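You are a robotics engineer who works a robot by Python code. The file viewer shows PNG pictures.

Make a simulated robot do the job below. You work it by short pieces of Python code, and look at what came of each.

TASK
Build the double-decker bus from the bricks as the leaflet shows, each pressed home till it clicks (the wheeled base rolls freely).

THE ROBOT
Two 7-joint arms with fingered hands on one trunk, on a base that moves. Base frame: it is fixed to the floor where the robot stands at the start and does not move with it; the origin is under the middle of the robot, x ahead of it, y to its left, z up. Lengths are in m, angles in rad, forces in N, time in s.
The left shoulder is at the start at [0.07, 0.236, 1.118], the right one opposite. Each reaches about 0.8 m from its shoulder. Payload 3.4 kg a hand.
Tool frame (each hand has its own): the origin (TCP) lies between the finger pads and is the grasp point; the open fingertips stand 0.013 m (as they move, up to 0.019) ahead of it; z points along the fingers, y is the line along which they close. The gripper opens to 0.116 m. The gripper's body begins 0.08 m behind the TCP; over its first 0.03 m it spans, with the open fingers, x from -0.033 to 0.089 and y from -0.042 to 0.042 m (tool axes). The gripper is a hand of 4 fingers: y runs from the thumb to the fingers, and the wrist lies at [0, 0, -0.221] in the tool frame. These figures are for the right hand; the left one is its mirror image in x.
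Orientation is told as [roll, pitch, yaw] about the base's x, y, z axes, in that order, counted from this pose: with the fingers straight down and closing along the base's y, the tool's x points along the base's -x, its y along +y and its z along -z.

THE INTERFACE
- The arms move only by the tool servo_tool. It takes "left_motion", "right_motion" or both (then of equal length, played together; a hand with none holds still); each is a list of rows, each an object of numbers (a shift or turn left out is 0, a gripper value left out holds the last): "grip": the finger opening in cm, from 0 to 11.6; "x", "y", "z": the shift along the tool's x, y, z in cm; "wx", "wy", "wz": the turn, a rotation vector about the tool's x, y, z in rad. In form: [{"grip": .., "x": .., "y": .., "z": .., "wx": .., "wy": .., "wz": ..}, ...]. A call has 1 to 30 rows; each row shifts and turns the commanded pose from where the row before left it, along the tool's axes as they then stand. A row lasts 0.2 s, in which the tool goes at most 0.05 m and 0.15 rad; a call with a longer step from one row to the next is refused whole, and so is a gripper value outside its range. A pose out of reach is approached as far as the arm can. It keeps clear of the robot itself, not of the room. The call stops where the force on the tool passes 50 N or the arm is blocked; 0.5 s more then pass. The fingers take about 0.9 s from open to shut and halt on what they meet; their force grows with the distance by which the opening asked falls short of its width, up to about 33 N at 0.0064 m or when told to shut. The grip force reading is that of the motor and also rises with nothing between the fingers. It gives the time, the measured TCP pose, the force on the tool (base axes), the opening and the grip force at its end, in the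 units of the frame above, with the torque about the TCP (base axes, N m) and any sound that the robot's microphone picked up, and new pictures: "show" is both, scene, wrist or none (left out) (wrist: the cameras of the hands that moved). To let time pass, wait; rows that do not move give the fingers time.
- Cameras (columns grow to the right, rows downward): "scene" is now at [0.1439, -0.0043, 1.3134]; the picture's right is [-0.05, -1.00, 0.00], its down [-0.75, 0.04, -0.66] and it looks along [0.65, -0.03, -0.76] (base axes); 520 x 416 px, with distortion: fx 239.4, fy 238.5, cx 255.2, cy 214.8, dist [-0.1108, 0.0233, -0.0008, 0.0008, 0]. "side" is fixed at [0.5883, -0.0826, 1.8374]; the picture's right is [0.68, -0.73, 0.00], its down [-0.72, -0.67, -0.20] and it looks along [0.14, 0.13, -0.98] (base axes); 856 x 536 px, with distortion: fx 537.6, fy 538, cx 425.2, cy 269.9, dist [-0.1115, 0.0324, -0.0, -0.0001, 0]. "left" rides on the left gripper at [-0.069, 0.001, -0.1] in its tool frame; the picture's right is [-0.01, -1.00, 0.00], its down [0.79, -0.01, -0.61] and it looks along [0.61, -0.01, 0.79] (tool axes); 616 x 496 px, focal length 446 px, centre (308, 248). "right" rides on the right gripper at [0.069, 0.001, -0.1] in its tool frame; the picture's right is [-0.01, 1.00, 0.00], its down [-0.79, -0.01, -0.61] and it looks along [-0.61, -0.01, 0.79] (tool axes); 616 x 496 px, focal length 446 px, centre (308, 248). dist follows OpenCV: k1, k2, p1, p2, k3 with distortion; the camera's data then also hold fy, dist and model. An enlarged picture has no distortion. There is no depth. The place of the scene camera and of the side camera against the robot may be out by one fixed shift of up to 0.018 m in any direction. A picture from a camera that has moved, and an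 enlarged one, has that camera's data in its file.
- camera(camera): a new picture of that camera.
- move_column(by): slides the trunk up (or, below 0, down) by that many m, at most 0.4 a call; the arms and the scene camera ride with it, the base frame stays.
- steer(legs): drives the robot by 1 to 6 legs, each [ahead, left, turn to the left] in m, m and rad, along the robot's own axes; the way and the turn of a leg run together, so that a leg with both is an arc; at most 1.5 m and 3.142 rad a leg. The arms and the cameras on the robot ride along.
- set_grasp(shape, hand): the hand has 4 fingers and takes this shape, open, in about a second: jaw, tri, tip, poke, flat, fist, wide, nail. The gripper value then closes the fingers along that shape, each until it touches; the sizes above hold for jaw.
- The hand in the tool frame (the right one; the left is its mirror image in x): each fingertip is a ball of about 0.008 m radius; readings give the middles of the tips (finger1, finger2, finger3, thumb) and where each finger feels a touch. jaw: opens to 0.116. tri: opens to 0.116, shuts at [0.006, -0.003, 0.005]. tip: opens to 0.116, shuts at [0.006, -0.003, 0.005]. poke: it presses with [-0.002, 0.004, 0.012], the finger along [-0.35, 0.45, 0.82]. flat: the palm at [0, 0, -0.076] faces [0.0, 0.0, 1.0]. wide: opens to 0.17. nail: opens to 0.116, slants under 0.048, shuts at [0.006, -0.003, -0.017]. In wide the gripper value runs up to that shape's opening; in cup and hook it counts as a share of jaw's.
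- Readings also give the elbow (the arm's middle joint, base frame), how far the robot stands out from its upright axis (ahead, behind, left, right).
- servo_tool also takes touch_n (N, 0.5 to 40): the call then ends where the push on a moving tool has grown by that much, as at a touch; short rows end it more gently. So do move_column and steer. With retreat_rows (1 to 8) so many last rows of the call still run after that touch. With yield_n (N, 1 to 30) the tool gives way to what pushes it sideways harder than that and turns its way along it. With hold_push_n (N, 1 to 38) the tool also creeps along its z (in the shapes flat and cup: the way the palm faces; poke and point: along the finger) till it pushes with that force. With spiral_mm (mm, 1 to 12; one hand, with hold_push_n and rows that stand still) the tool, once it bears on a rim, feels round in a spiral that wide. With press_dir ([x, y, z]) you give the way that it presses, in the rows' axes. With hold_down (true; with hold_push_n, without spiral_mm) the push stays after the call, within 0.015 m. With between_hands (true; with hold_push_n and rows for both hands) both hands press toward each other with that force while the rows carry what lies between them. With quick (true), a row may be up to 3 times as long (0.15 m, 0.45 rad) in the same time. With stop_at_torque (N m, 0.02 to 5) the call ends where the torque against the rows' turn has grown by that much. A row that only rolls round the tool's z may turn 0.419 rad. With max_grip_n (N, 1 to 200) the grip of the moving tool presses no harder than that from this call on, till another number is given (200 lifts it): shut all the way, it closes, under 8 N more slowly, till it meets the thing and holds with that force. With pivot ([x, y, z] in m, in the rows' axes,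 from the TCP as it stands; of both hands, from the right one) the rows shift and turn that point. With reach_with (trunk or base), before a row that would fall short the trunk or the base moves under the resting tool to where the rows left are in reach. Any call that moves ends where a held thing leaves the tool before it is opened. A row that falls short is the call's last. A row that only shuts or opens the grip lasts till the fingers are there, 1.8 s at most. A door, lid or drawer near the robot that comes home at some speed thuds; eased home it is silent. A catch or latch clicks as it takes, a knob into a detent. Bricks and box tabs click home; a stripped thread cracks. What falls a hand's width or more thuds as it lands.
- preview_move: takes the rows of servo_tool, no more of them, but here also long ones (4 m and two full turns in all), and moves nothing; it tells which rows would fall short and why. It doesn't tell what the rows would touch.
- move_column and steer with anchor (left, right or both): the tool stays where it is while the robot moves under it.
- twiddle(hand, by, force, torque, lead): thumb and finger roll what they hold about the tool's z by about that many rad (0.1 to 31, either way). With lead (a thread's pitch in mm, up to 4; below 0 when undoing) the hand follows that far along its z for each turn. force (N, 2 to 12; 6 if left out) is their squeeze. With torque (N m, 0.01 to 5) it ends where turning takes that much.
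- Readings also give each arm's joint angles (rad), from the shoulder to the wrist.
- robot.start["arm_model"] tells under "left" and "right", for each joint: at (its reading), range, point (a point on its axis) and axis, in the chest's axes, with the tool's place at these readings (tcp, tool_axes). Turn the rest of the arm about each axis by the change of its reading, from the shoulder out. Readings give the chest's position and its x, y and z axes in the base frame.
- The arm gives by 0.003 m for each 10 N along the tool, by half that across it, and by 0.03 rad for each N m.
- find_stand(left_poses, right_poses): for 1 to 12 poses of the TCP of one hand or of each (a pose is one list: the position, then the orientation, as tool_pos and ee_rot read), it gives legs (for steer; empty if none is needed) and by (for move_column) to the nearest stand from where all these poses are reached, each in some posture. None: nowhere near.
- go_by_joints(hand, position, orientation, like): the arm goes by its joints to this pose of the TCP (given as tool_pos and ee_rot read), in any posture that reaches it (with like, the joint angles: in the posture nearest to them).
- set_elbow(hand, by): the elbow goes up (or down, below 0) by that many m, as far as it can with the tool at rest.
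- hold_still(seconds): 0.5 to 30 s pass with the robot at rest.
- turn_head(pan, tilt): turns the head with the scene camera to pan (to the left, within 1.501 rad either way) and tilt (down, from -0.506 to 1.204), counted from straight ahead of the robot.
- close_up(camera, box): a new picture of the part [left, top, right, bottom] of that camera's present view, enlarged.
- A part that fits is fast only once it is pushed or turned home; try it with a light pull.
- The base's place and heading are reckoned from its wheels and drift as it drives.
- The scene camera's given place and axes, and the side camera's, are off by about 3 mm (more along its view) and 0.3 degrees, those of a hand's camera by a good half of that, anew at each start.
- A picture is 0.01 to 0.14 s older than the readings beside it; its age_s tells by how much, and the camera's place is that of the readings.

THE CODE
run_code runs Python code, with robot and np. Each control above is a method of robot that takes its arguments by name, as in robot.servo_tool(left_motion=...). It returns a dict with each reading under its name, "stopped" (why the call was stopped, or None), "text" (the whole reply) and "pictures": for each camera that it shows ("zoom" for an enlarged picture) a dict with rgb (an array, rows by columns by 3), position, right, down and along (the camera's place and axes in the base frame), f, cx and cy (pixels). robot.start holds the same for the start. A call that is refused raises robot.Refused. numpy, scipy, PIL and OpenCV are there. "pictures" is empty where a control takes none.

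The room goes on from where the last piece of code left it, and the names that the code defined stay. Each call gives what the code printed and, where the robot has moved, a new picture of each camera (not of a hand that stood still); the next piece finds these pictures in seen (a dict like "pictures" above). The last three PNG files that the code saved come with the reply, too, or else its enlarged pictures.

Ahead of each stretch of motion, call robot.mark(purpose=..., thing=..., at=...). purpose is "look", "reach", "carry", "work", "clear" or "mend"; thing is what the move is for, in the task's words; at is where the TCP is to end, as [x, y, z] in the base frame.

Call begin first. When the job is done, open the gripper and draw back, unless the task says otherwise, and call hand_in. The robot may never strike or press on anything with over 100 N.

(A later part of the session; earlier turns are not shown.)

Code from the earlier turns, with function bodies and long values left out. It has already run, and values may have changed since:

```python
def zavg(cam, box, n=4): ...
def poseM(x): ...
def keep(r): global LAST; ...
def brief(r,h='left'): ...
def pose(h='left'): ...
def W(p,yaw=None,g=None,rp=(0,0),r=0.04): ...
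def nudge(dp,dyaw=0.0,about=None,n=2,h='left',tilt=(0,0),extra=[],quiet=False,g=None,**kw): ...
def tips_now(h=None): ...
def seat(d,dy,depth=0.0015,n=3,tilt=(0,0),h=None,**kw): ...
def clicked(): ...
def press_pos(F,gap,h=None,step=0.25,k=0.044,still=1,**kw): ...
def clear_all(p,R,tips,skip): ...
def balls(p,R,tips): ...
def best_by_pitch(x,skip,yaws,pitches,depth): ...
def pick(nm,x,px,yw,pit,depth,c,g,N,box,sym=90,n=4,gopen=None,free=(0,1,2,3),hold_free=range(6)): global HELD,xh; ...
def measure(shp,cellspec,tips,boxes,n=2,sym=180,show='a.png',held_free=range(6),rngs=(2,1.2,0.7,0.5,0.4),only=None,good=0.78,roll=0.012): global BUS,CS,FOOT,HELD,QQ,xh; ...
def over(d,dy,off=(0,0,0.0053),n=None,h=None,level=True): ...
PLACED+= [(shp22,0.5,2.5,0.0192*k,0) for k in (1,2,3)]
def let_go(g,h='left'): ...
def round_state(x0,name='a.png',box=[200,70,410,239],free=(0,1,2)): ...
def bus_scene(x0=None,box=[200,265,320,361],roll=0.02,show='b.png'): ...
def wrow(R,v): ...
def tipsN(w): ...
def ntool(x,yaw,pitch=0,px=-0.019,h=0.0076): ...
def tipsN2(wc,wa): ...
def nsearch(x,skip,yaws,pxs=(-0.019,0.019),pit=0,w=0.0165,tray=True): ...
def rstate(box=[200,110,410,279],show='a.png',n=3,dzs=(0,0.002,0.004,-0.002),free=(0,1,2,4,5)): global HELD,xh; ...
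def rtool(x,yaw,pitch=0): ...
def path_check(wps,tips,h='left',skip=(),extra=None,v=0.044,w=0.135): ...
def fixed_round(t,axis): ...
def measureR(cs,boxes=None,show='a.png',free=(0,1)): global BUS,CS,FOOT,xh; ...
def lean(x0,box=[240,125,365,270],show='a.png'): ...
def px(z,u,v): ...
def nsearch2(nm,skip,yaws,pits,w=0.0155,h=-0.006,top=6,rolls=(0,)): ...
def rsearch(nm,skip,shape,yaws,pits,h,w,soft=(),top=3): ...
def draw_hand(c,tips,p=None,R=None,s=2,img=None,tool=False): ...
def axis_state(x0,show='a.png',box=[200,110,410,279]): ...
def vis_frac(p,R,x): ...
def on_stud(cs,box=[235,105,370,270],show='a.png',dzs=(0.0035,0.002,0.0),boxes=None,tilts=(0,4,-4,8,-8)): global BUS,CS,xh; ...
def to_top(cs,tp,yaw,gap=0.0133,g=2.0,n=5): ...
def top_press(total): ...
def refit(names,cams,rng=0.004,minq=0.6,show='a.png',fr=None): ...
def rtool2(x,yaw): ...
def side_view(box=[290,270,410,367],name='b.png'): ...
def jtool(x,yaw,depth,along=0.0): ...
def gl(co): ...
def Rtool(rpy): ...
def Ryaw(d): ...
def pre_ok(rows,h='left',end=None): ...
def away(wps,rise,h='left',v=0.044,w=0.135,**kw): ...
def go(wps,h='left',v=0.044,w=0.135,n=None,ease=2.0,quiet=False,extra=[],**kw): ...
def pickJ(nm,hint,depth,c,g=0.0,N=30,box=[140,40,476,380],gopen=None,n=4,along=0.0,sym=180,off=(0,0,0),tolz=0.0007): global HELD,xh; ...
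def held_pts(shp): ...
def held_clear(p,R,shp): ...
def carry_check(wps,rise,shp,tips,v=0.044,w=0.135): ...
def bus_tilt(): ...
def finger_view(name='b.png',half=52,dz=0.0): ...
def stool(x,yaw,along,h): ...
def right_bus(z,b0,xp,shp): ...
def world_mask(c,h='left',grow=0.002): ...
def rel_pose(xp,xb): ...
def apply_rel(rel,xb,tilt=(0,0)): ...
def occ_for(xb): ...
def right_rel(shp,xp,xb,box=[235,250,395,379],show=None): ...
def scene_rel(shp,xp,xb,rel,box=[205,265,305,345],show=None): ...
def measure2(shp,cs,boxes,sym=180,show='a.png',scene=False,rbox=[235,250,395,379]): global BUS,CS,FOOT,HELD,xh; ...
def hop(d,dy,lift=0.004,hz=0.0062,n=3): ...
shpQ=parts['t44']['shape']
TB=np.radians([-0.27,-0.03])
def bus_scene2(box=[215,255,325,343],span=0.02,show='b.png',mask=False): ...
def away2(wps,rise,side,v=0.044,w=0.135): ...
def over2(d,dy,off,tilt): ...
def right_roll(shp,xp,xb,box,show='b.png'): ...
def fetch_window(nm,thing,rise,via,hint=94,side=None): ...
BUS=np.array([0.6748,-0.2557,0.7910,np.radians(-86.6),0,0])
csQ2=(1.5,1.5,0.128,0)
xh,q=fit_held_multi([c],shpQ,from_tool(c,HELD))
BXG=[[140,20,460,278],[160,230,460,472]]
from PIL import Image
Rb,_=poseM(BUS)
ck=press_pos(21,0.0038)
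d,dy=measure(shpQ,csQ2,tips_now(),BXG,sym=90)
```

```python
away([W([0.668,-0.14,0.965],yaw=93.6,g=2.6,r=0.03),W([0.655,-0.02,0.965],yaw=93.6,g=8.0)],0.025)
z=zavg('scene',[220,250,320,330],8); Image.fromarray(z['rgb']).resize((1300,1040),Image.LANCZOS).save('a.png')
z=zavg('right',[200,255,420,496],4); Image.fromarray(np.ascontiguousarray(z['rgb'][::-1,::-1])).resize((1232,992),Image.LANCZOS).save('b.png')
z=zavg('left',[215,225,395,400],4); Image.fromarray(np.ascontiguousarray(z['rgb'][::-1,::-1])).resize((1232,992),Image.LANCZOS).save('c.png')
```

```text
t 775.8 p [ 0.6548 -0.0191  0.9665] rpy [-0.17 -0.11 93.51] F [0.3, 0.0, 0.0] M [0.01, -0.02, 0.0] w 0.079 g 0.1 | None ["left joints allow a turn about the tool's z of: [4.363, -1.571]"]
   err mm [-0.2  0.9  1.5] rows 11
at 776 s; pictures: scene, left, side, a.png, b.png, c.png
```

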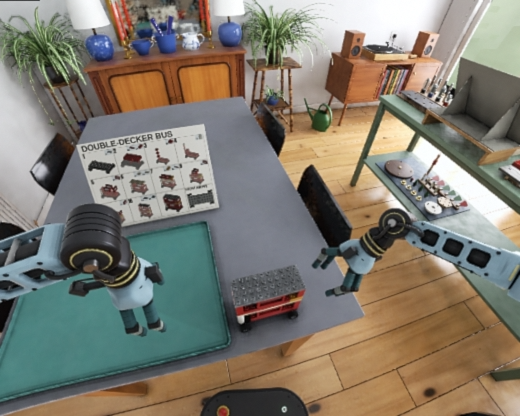

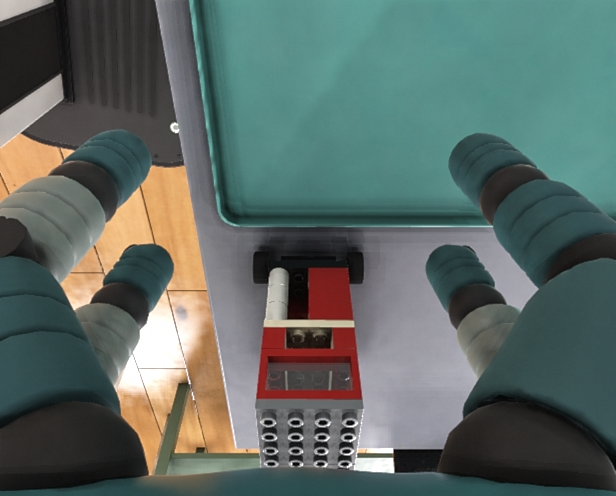

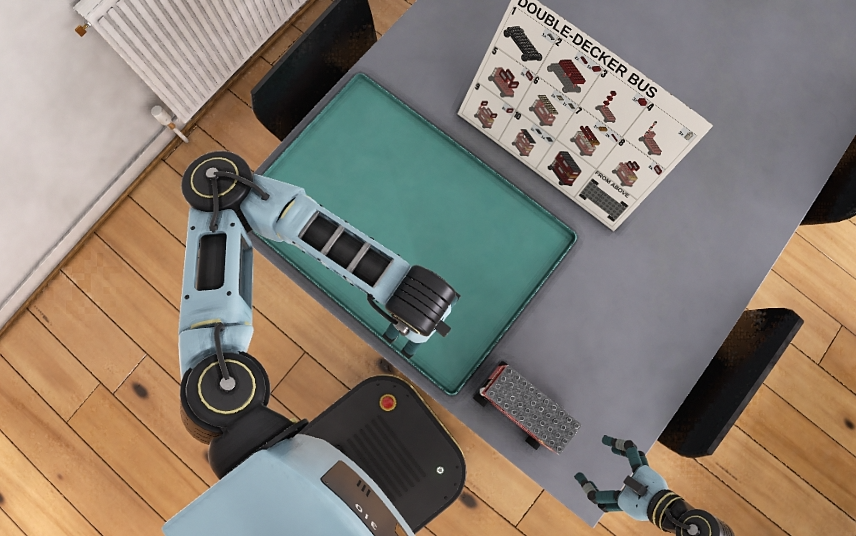

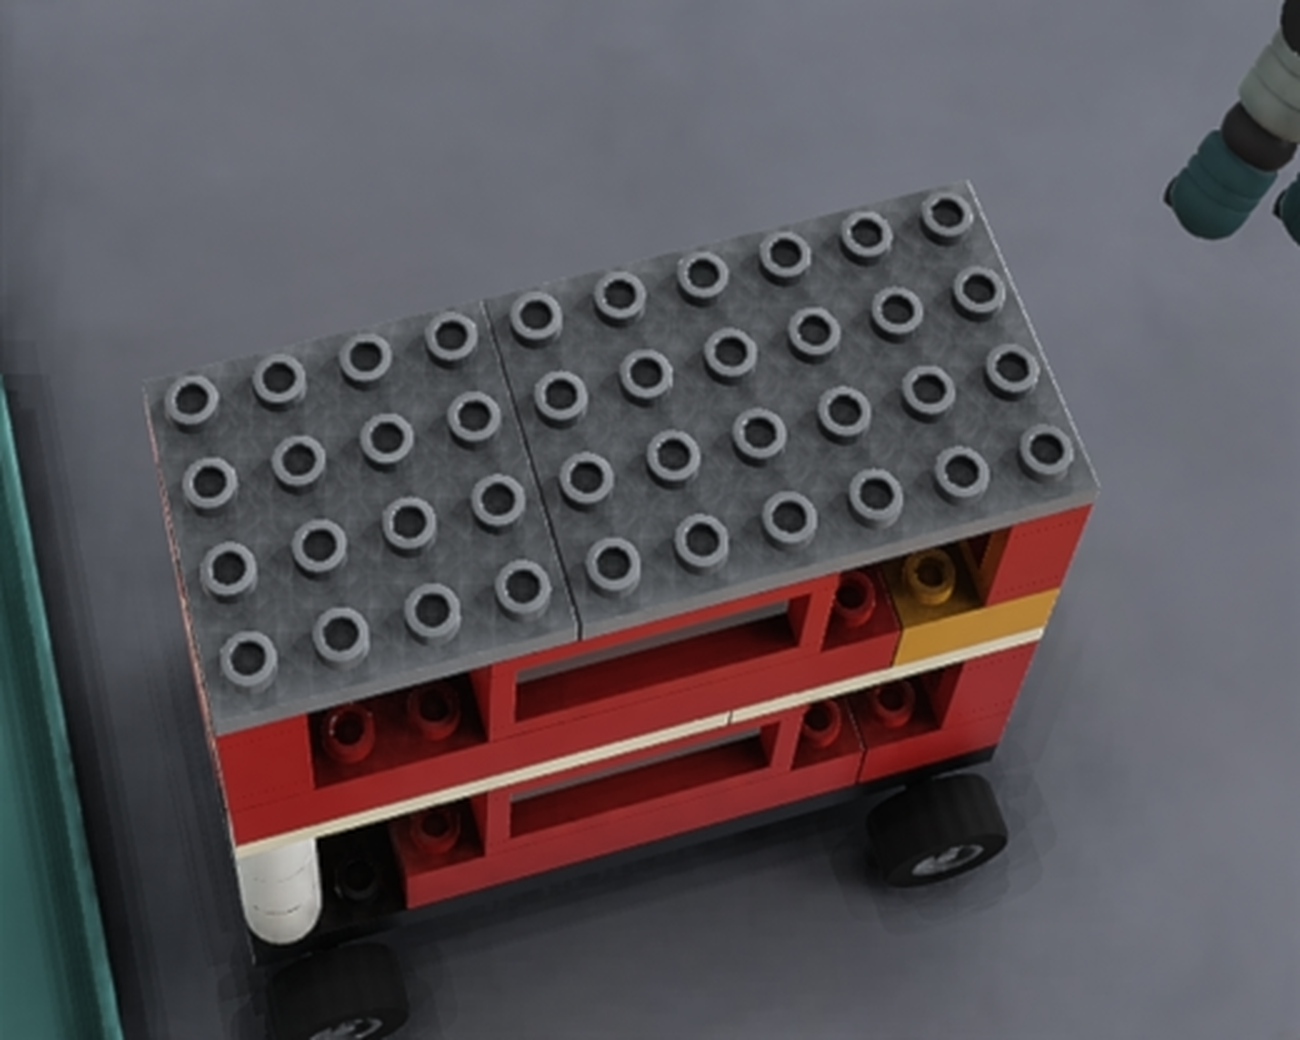

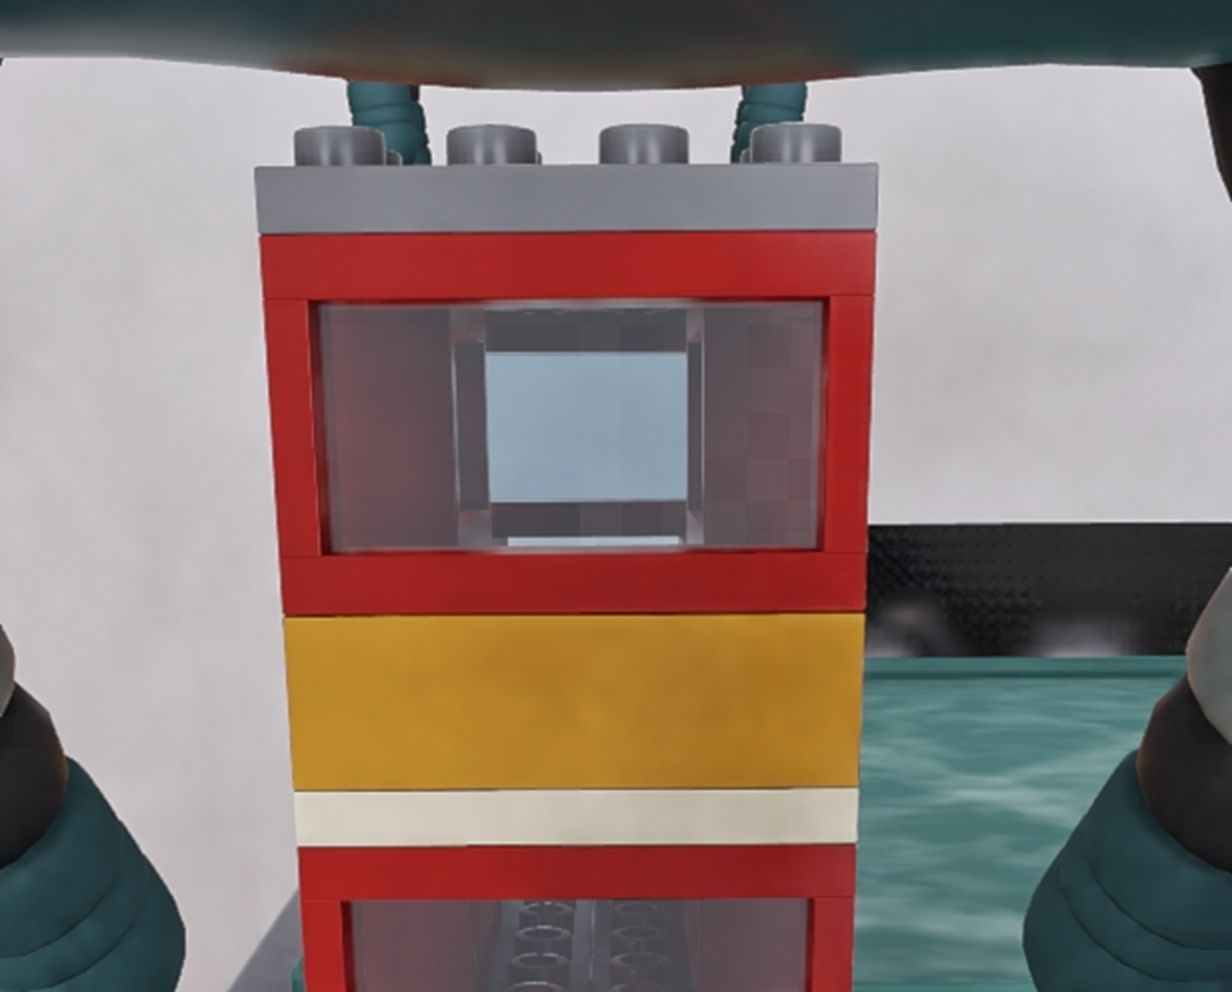

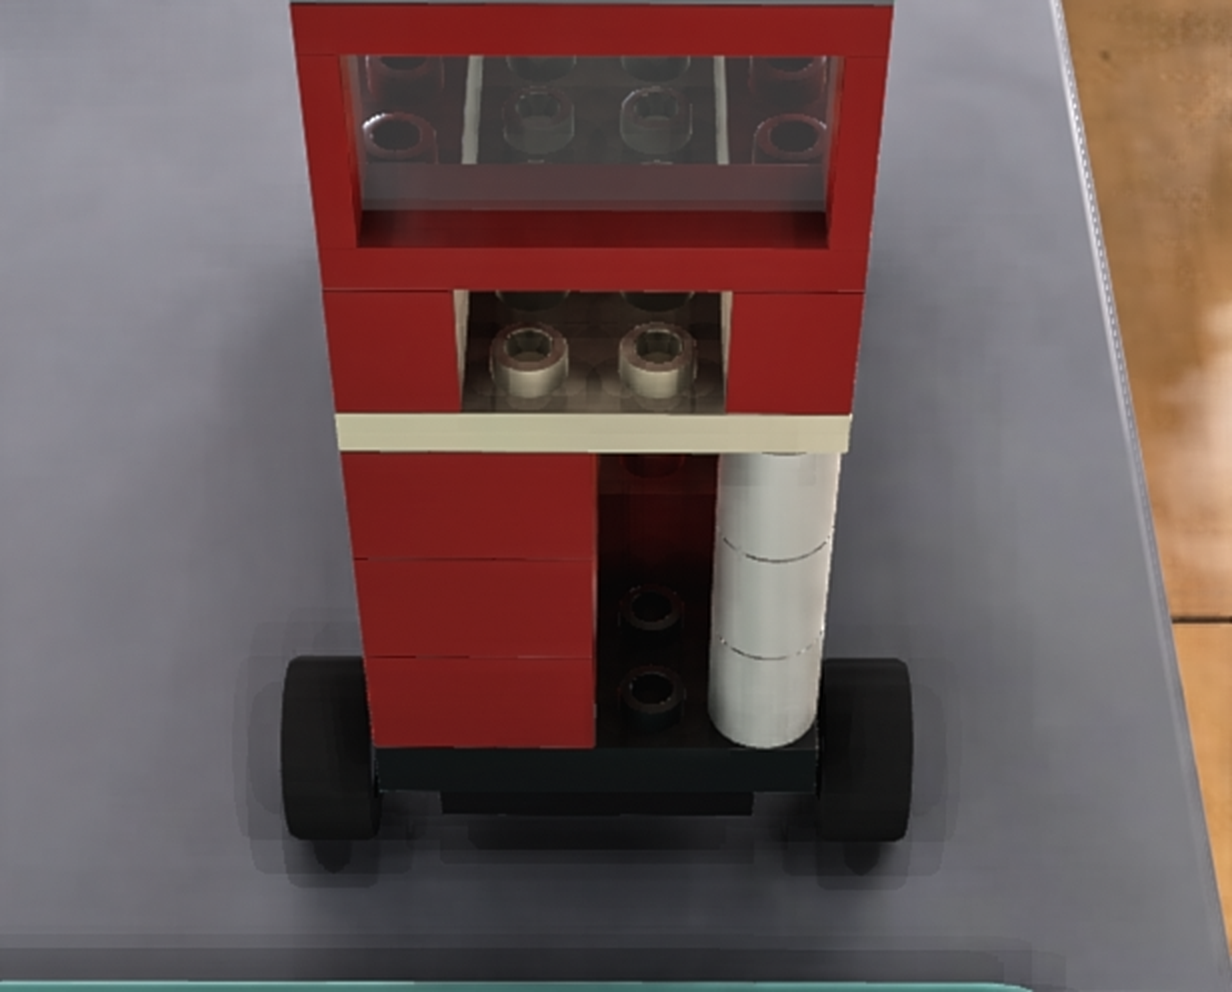

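```python
p,R=pose('right'); tgt=p+np.array([-0.04,-0.06,0.09])
robot.mark(purpose='clear',thing='finished bus',at=list(map(float,tgt)))
fr=np.diff(np.sin(np.linspace(-np.pi/2,np.pi/2,6)))/2
rows=[wrow(R,(tgt-p)*f) for f in fr]
pv=robot.preview_move(right_motion=rows); print(pv['text'][:300])
r=keep(robot.servo_tool(right_motion=rows)); brief(r,'right')
xs=bus_scene2(span=0.008,show='a.png',box=[215,240,335,336])
z=zavg('side',[450,0,720,235],6); Image.fromarray(z['rgb']).resize((1712,1072),Image.LANCZOS).save('b.png')
for q_ in PLACED: print(q_)
```

```text
every row is in reach
right fingertips at the last pose, as now bent (base frame): [[0.609, -0.499, 0.927], [0.607, -0.468, 0.948], [0.687, -0.463, 0.948], [0.69, -0.494, 0.927]]
t 777.3 p [ 0.6476 -0.4837  0.9412] rpy [ -0.23 -34.49  93.85] F [-0.3, -0.6, -0.2] M [-0.02, -0.01, 0.0] w 0.0655 g 0.0 | None ["right joints allow a turn about the tool's z of: [2.793, -2.967]"]
bus scene [ 675.11 -260.1   788.5 ] yaw -86.48 tilt 0.00 0.00 {'n': 2297, 'inl': 0.5, 'med': 0.193, 'sd': [0.02, 0.02, 0.02]}
bus scene [ 675.75 -265.57  788.5 ] yaw -86.46 tilt 0.00 0.00 {'n': 1882, 'inl': 0.32, 'med': 0.263, 'sd': [0.02, 0.03, 0.03]}
bus scene [ 674.96 -252.97  788.5 ] yaw -86.43 tilt 0.00 0.00 {'n': 1787, 'inl': 0.28, 'med': 0.298, 'sd': [0.02, 0.03, 0.03]}
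((10, 4, 0.0096), 4.5, 1.5, 0.0, 0)
((6, 2, 0.0192), 4.5, 2.5, 0.0192, 0)
((6, 2, 0.0192), 4.5, 0.5, 0.0192, 0)
((4, 2, 0.0192), 8.5, 1.5, 0.0192, 1)
((2, 2, 0.0192), 0.5, 2.5, 0.0192, 0)
((2, 2, 0.0192), 0.5, 2.5, 0.0384, 0)
((2, 2, 0.0192), 0.5, 2.5, 0.0576, 0)
((1, 1, 0.0192, True), 0, 0, 0.0192, 0)
((1, 1, 0.0192, True), 0, 0, 0.0384, 0)
((1, 1, 0.0192, True), 0, 0, 0.0576, 0)
((4, 1, 0.0384), 4.5, 3, 0.0576, 0)
((4, 1, 0.0384), 4.5, 0, 0.0576, 0)
((4, 1, 0.0384), 9, 1.5, 0.0576, 1)
((6, 4, 0.0064), 2.5, 1.5, 0.064, 0)
((4, 4, 0.0064), 7.5, 1.5, 0.064, 0)
((4, 2, 0.0192), 8.5, 1.5, 0.0832, 1)
((8, 1, 0.0192), 3.5, 3, 0.0832, 0)
((8, 1, 0.0192), 3.5, 0, 0.0832, 0)
((4, 1, 0.0384), 4.5, 3, 0.1216, 0)
((4, 1, 0.0384), 4.5, 0, 0.1216, 0)
((4, 1, 0.0384), 0, 1.5, 0.1216, 1)
((4, 1, 0.0384), 9, 1.5, 0.1216, 1)
((6, 4, 0.0064), 6.5, 1.5, 0.128, 0)
((4, 4, 0.0064), 1.5, 1.5, 0.128, 0)
at 777 s; pictures: scene, right, side, a.png, b.png
```

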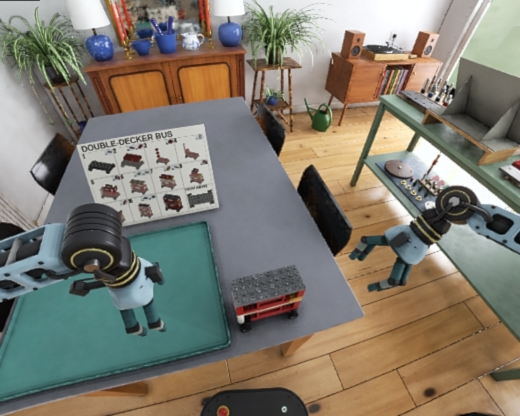

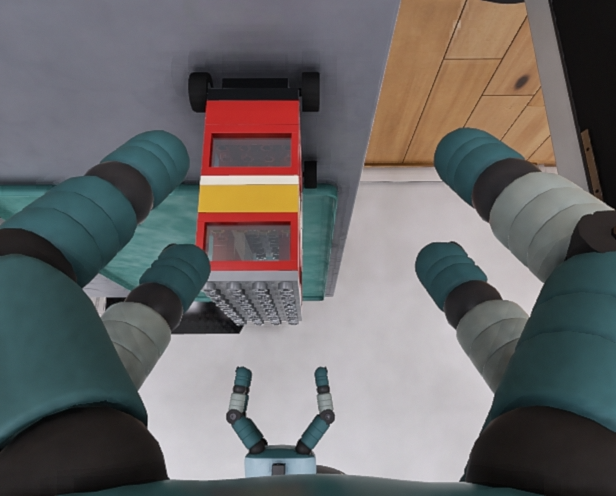

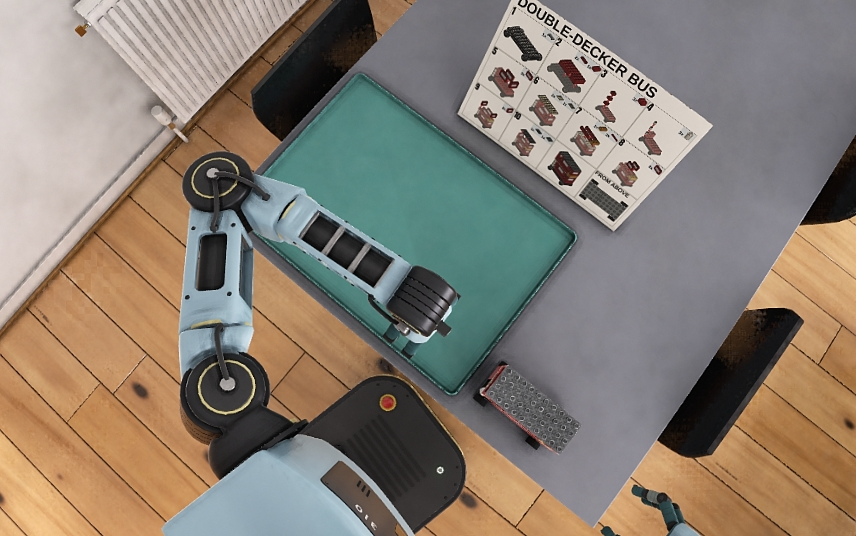

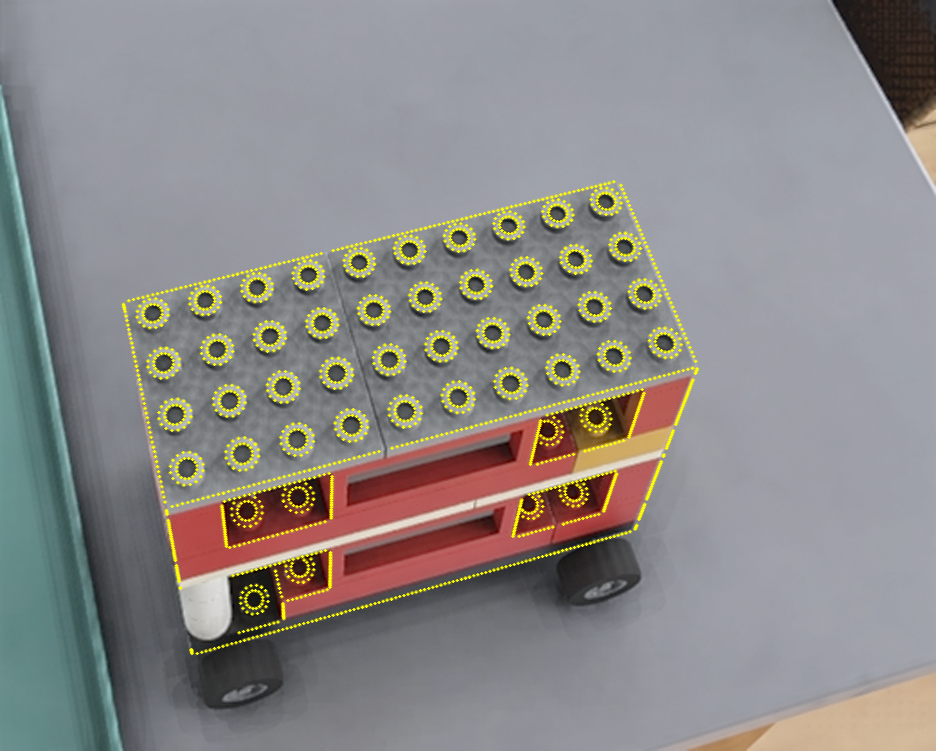

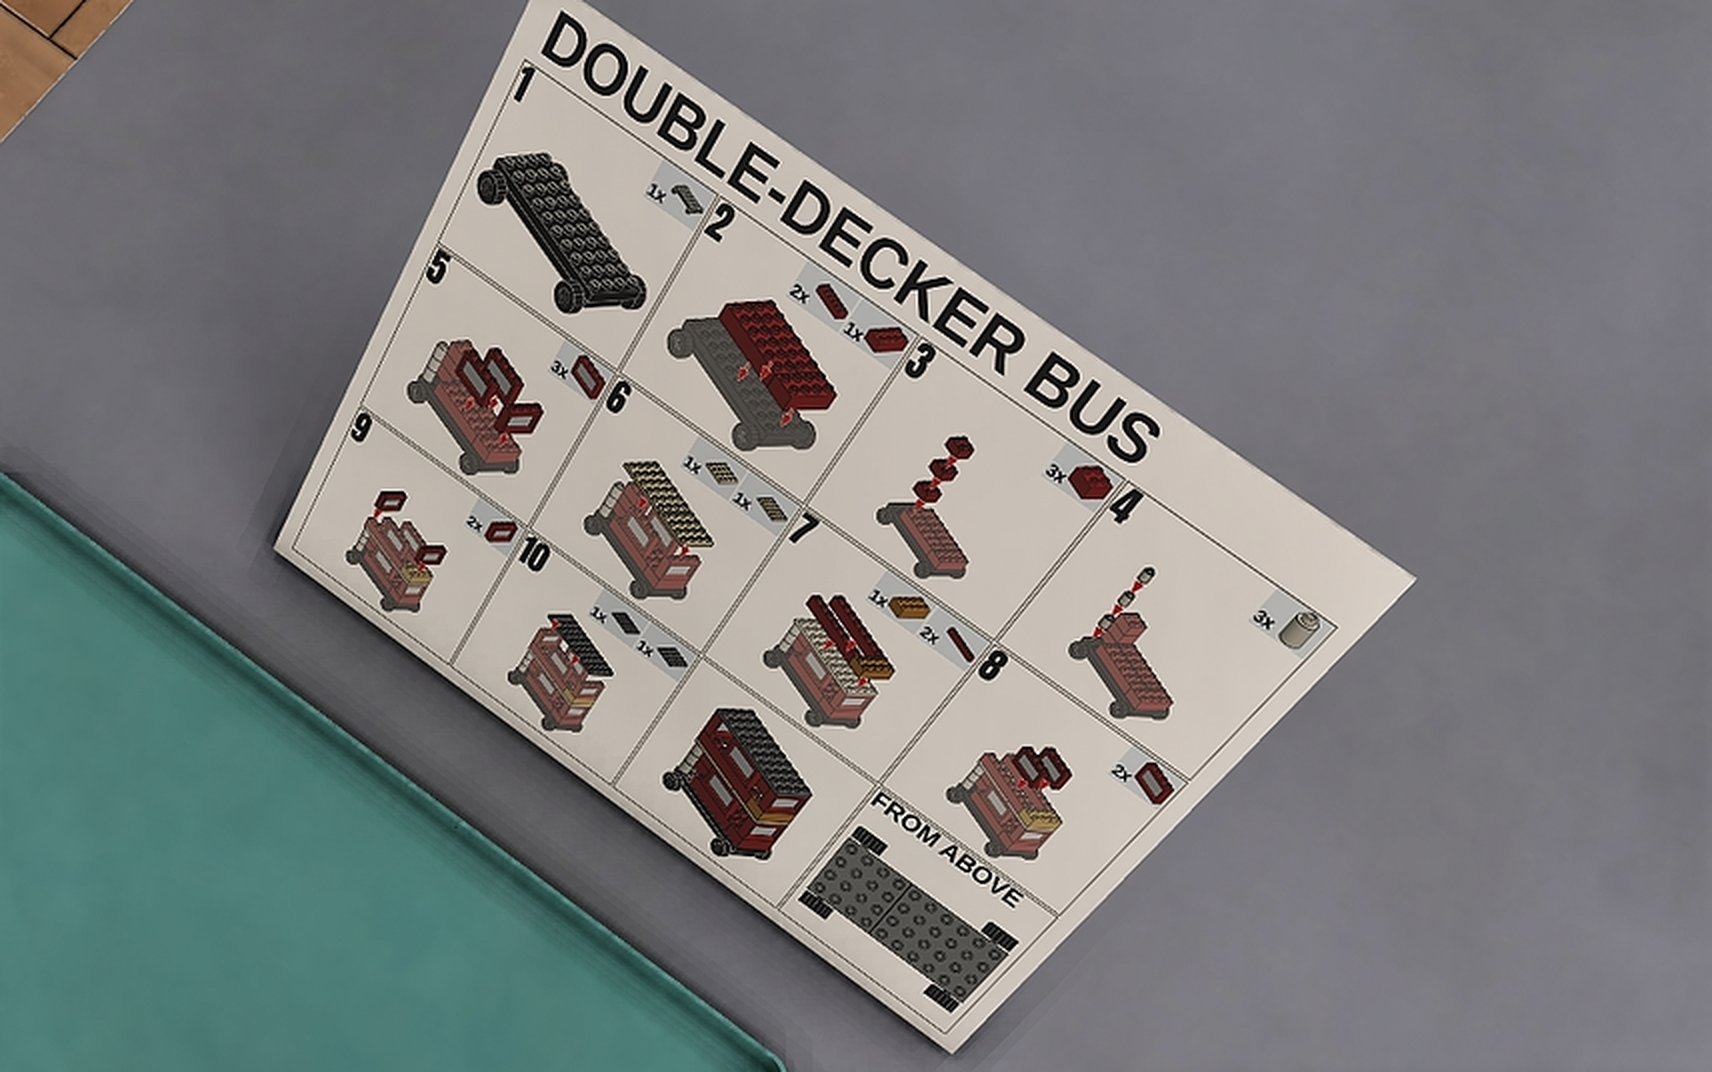

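Request:
hand_in()

```text
Handed in.
```

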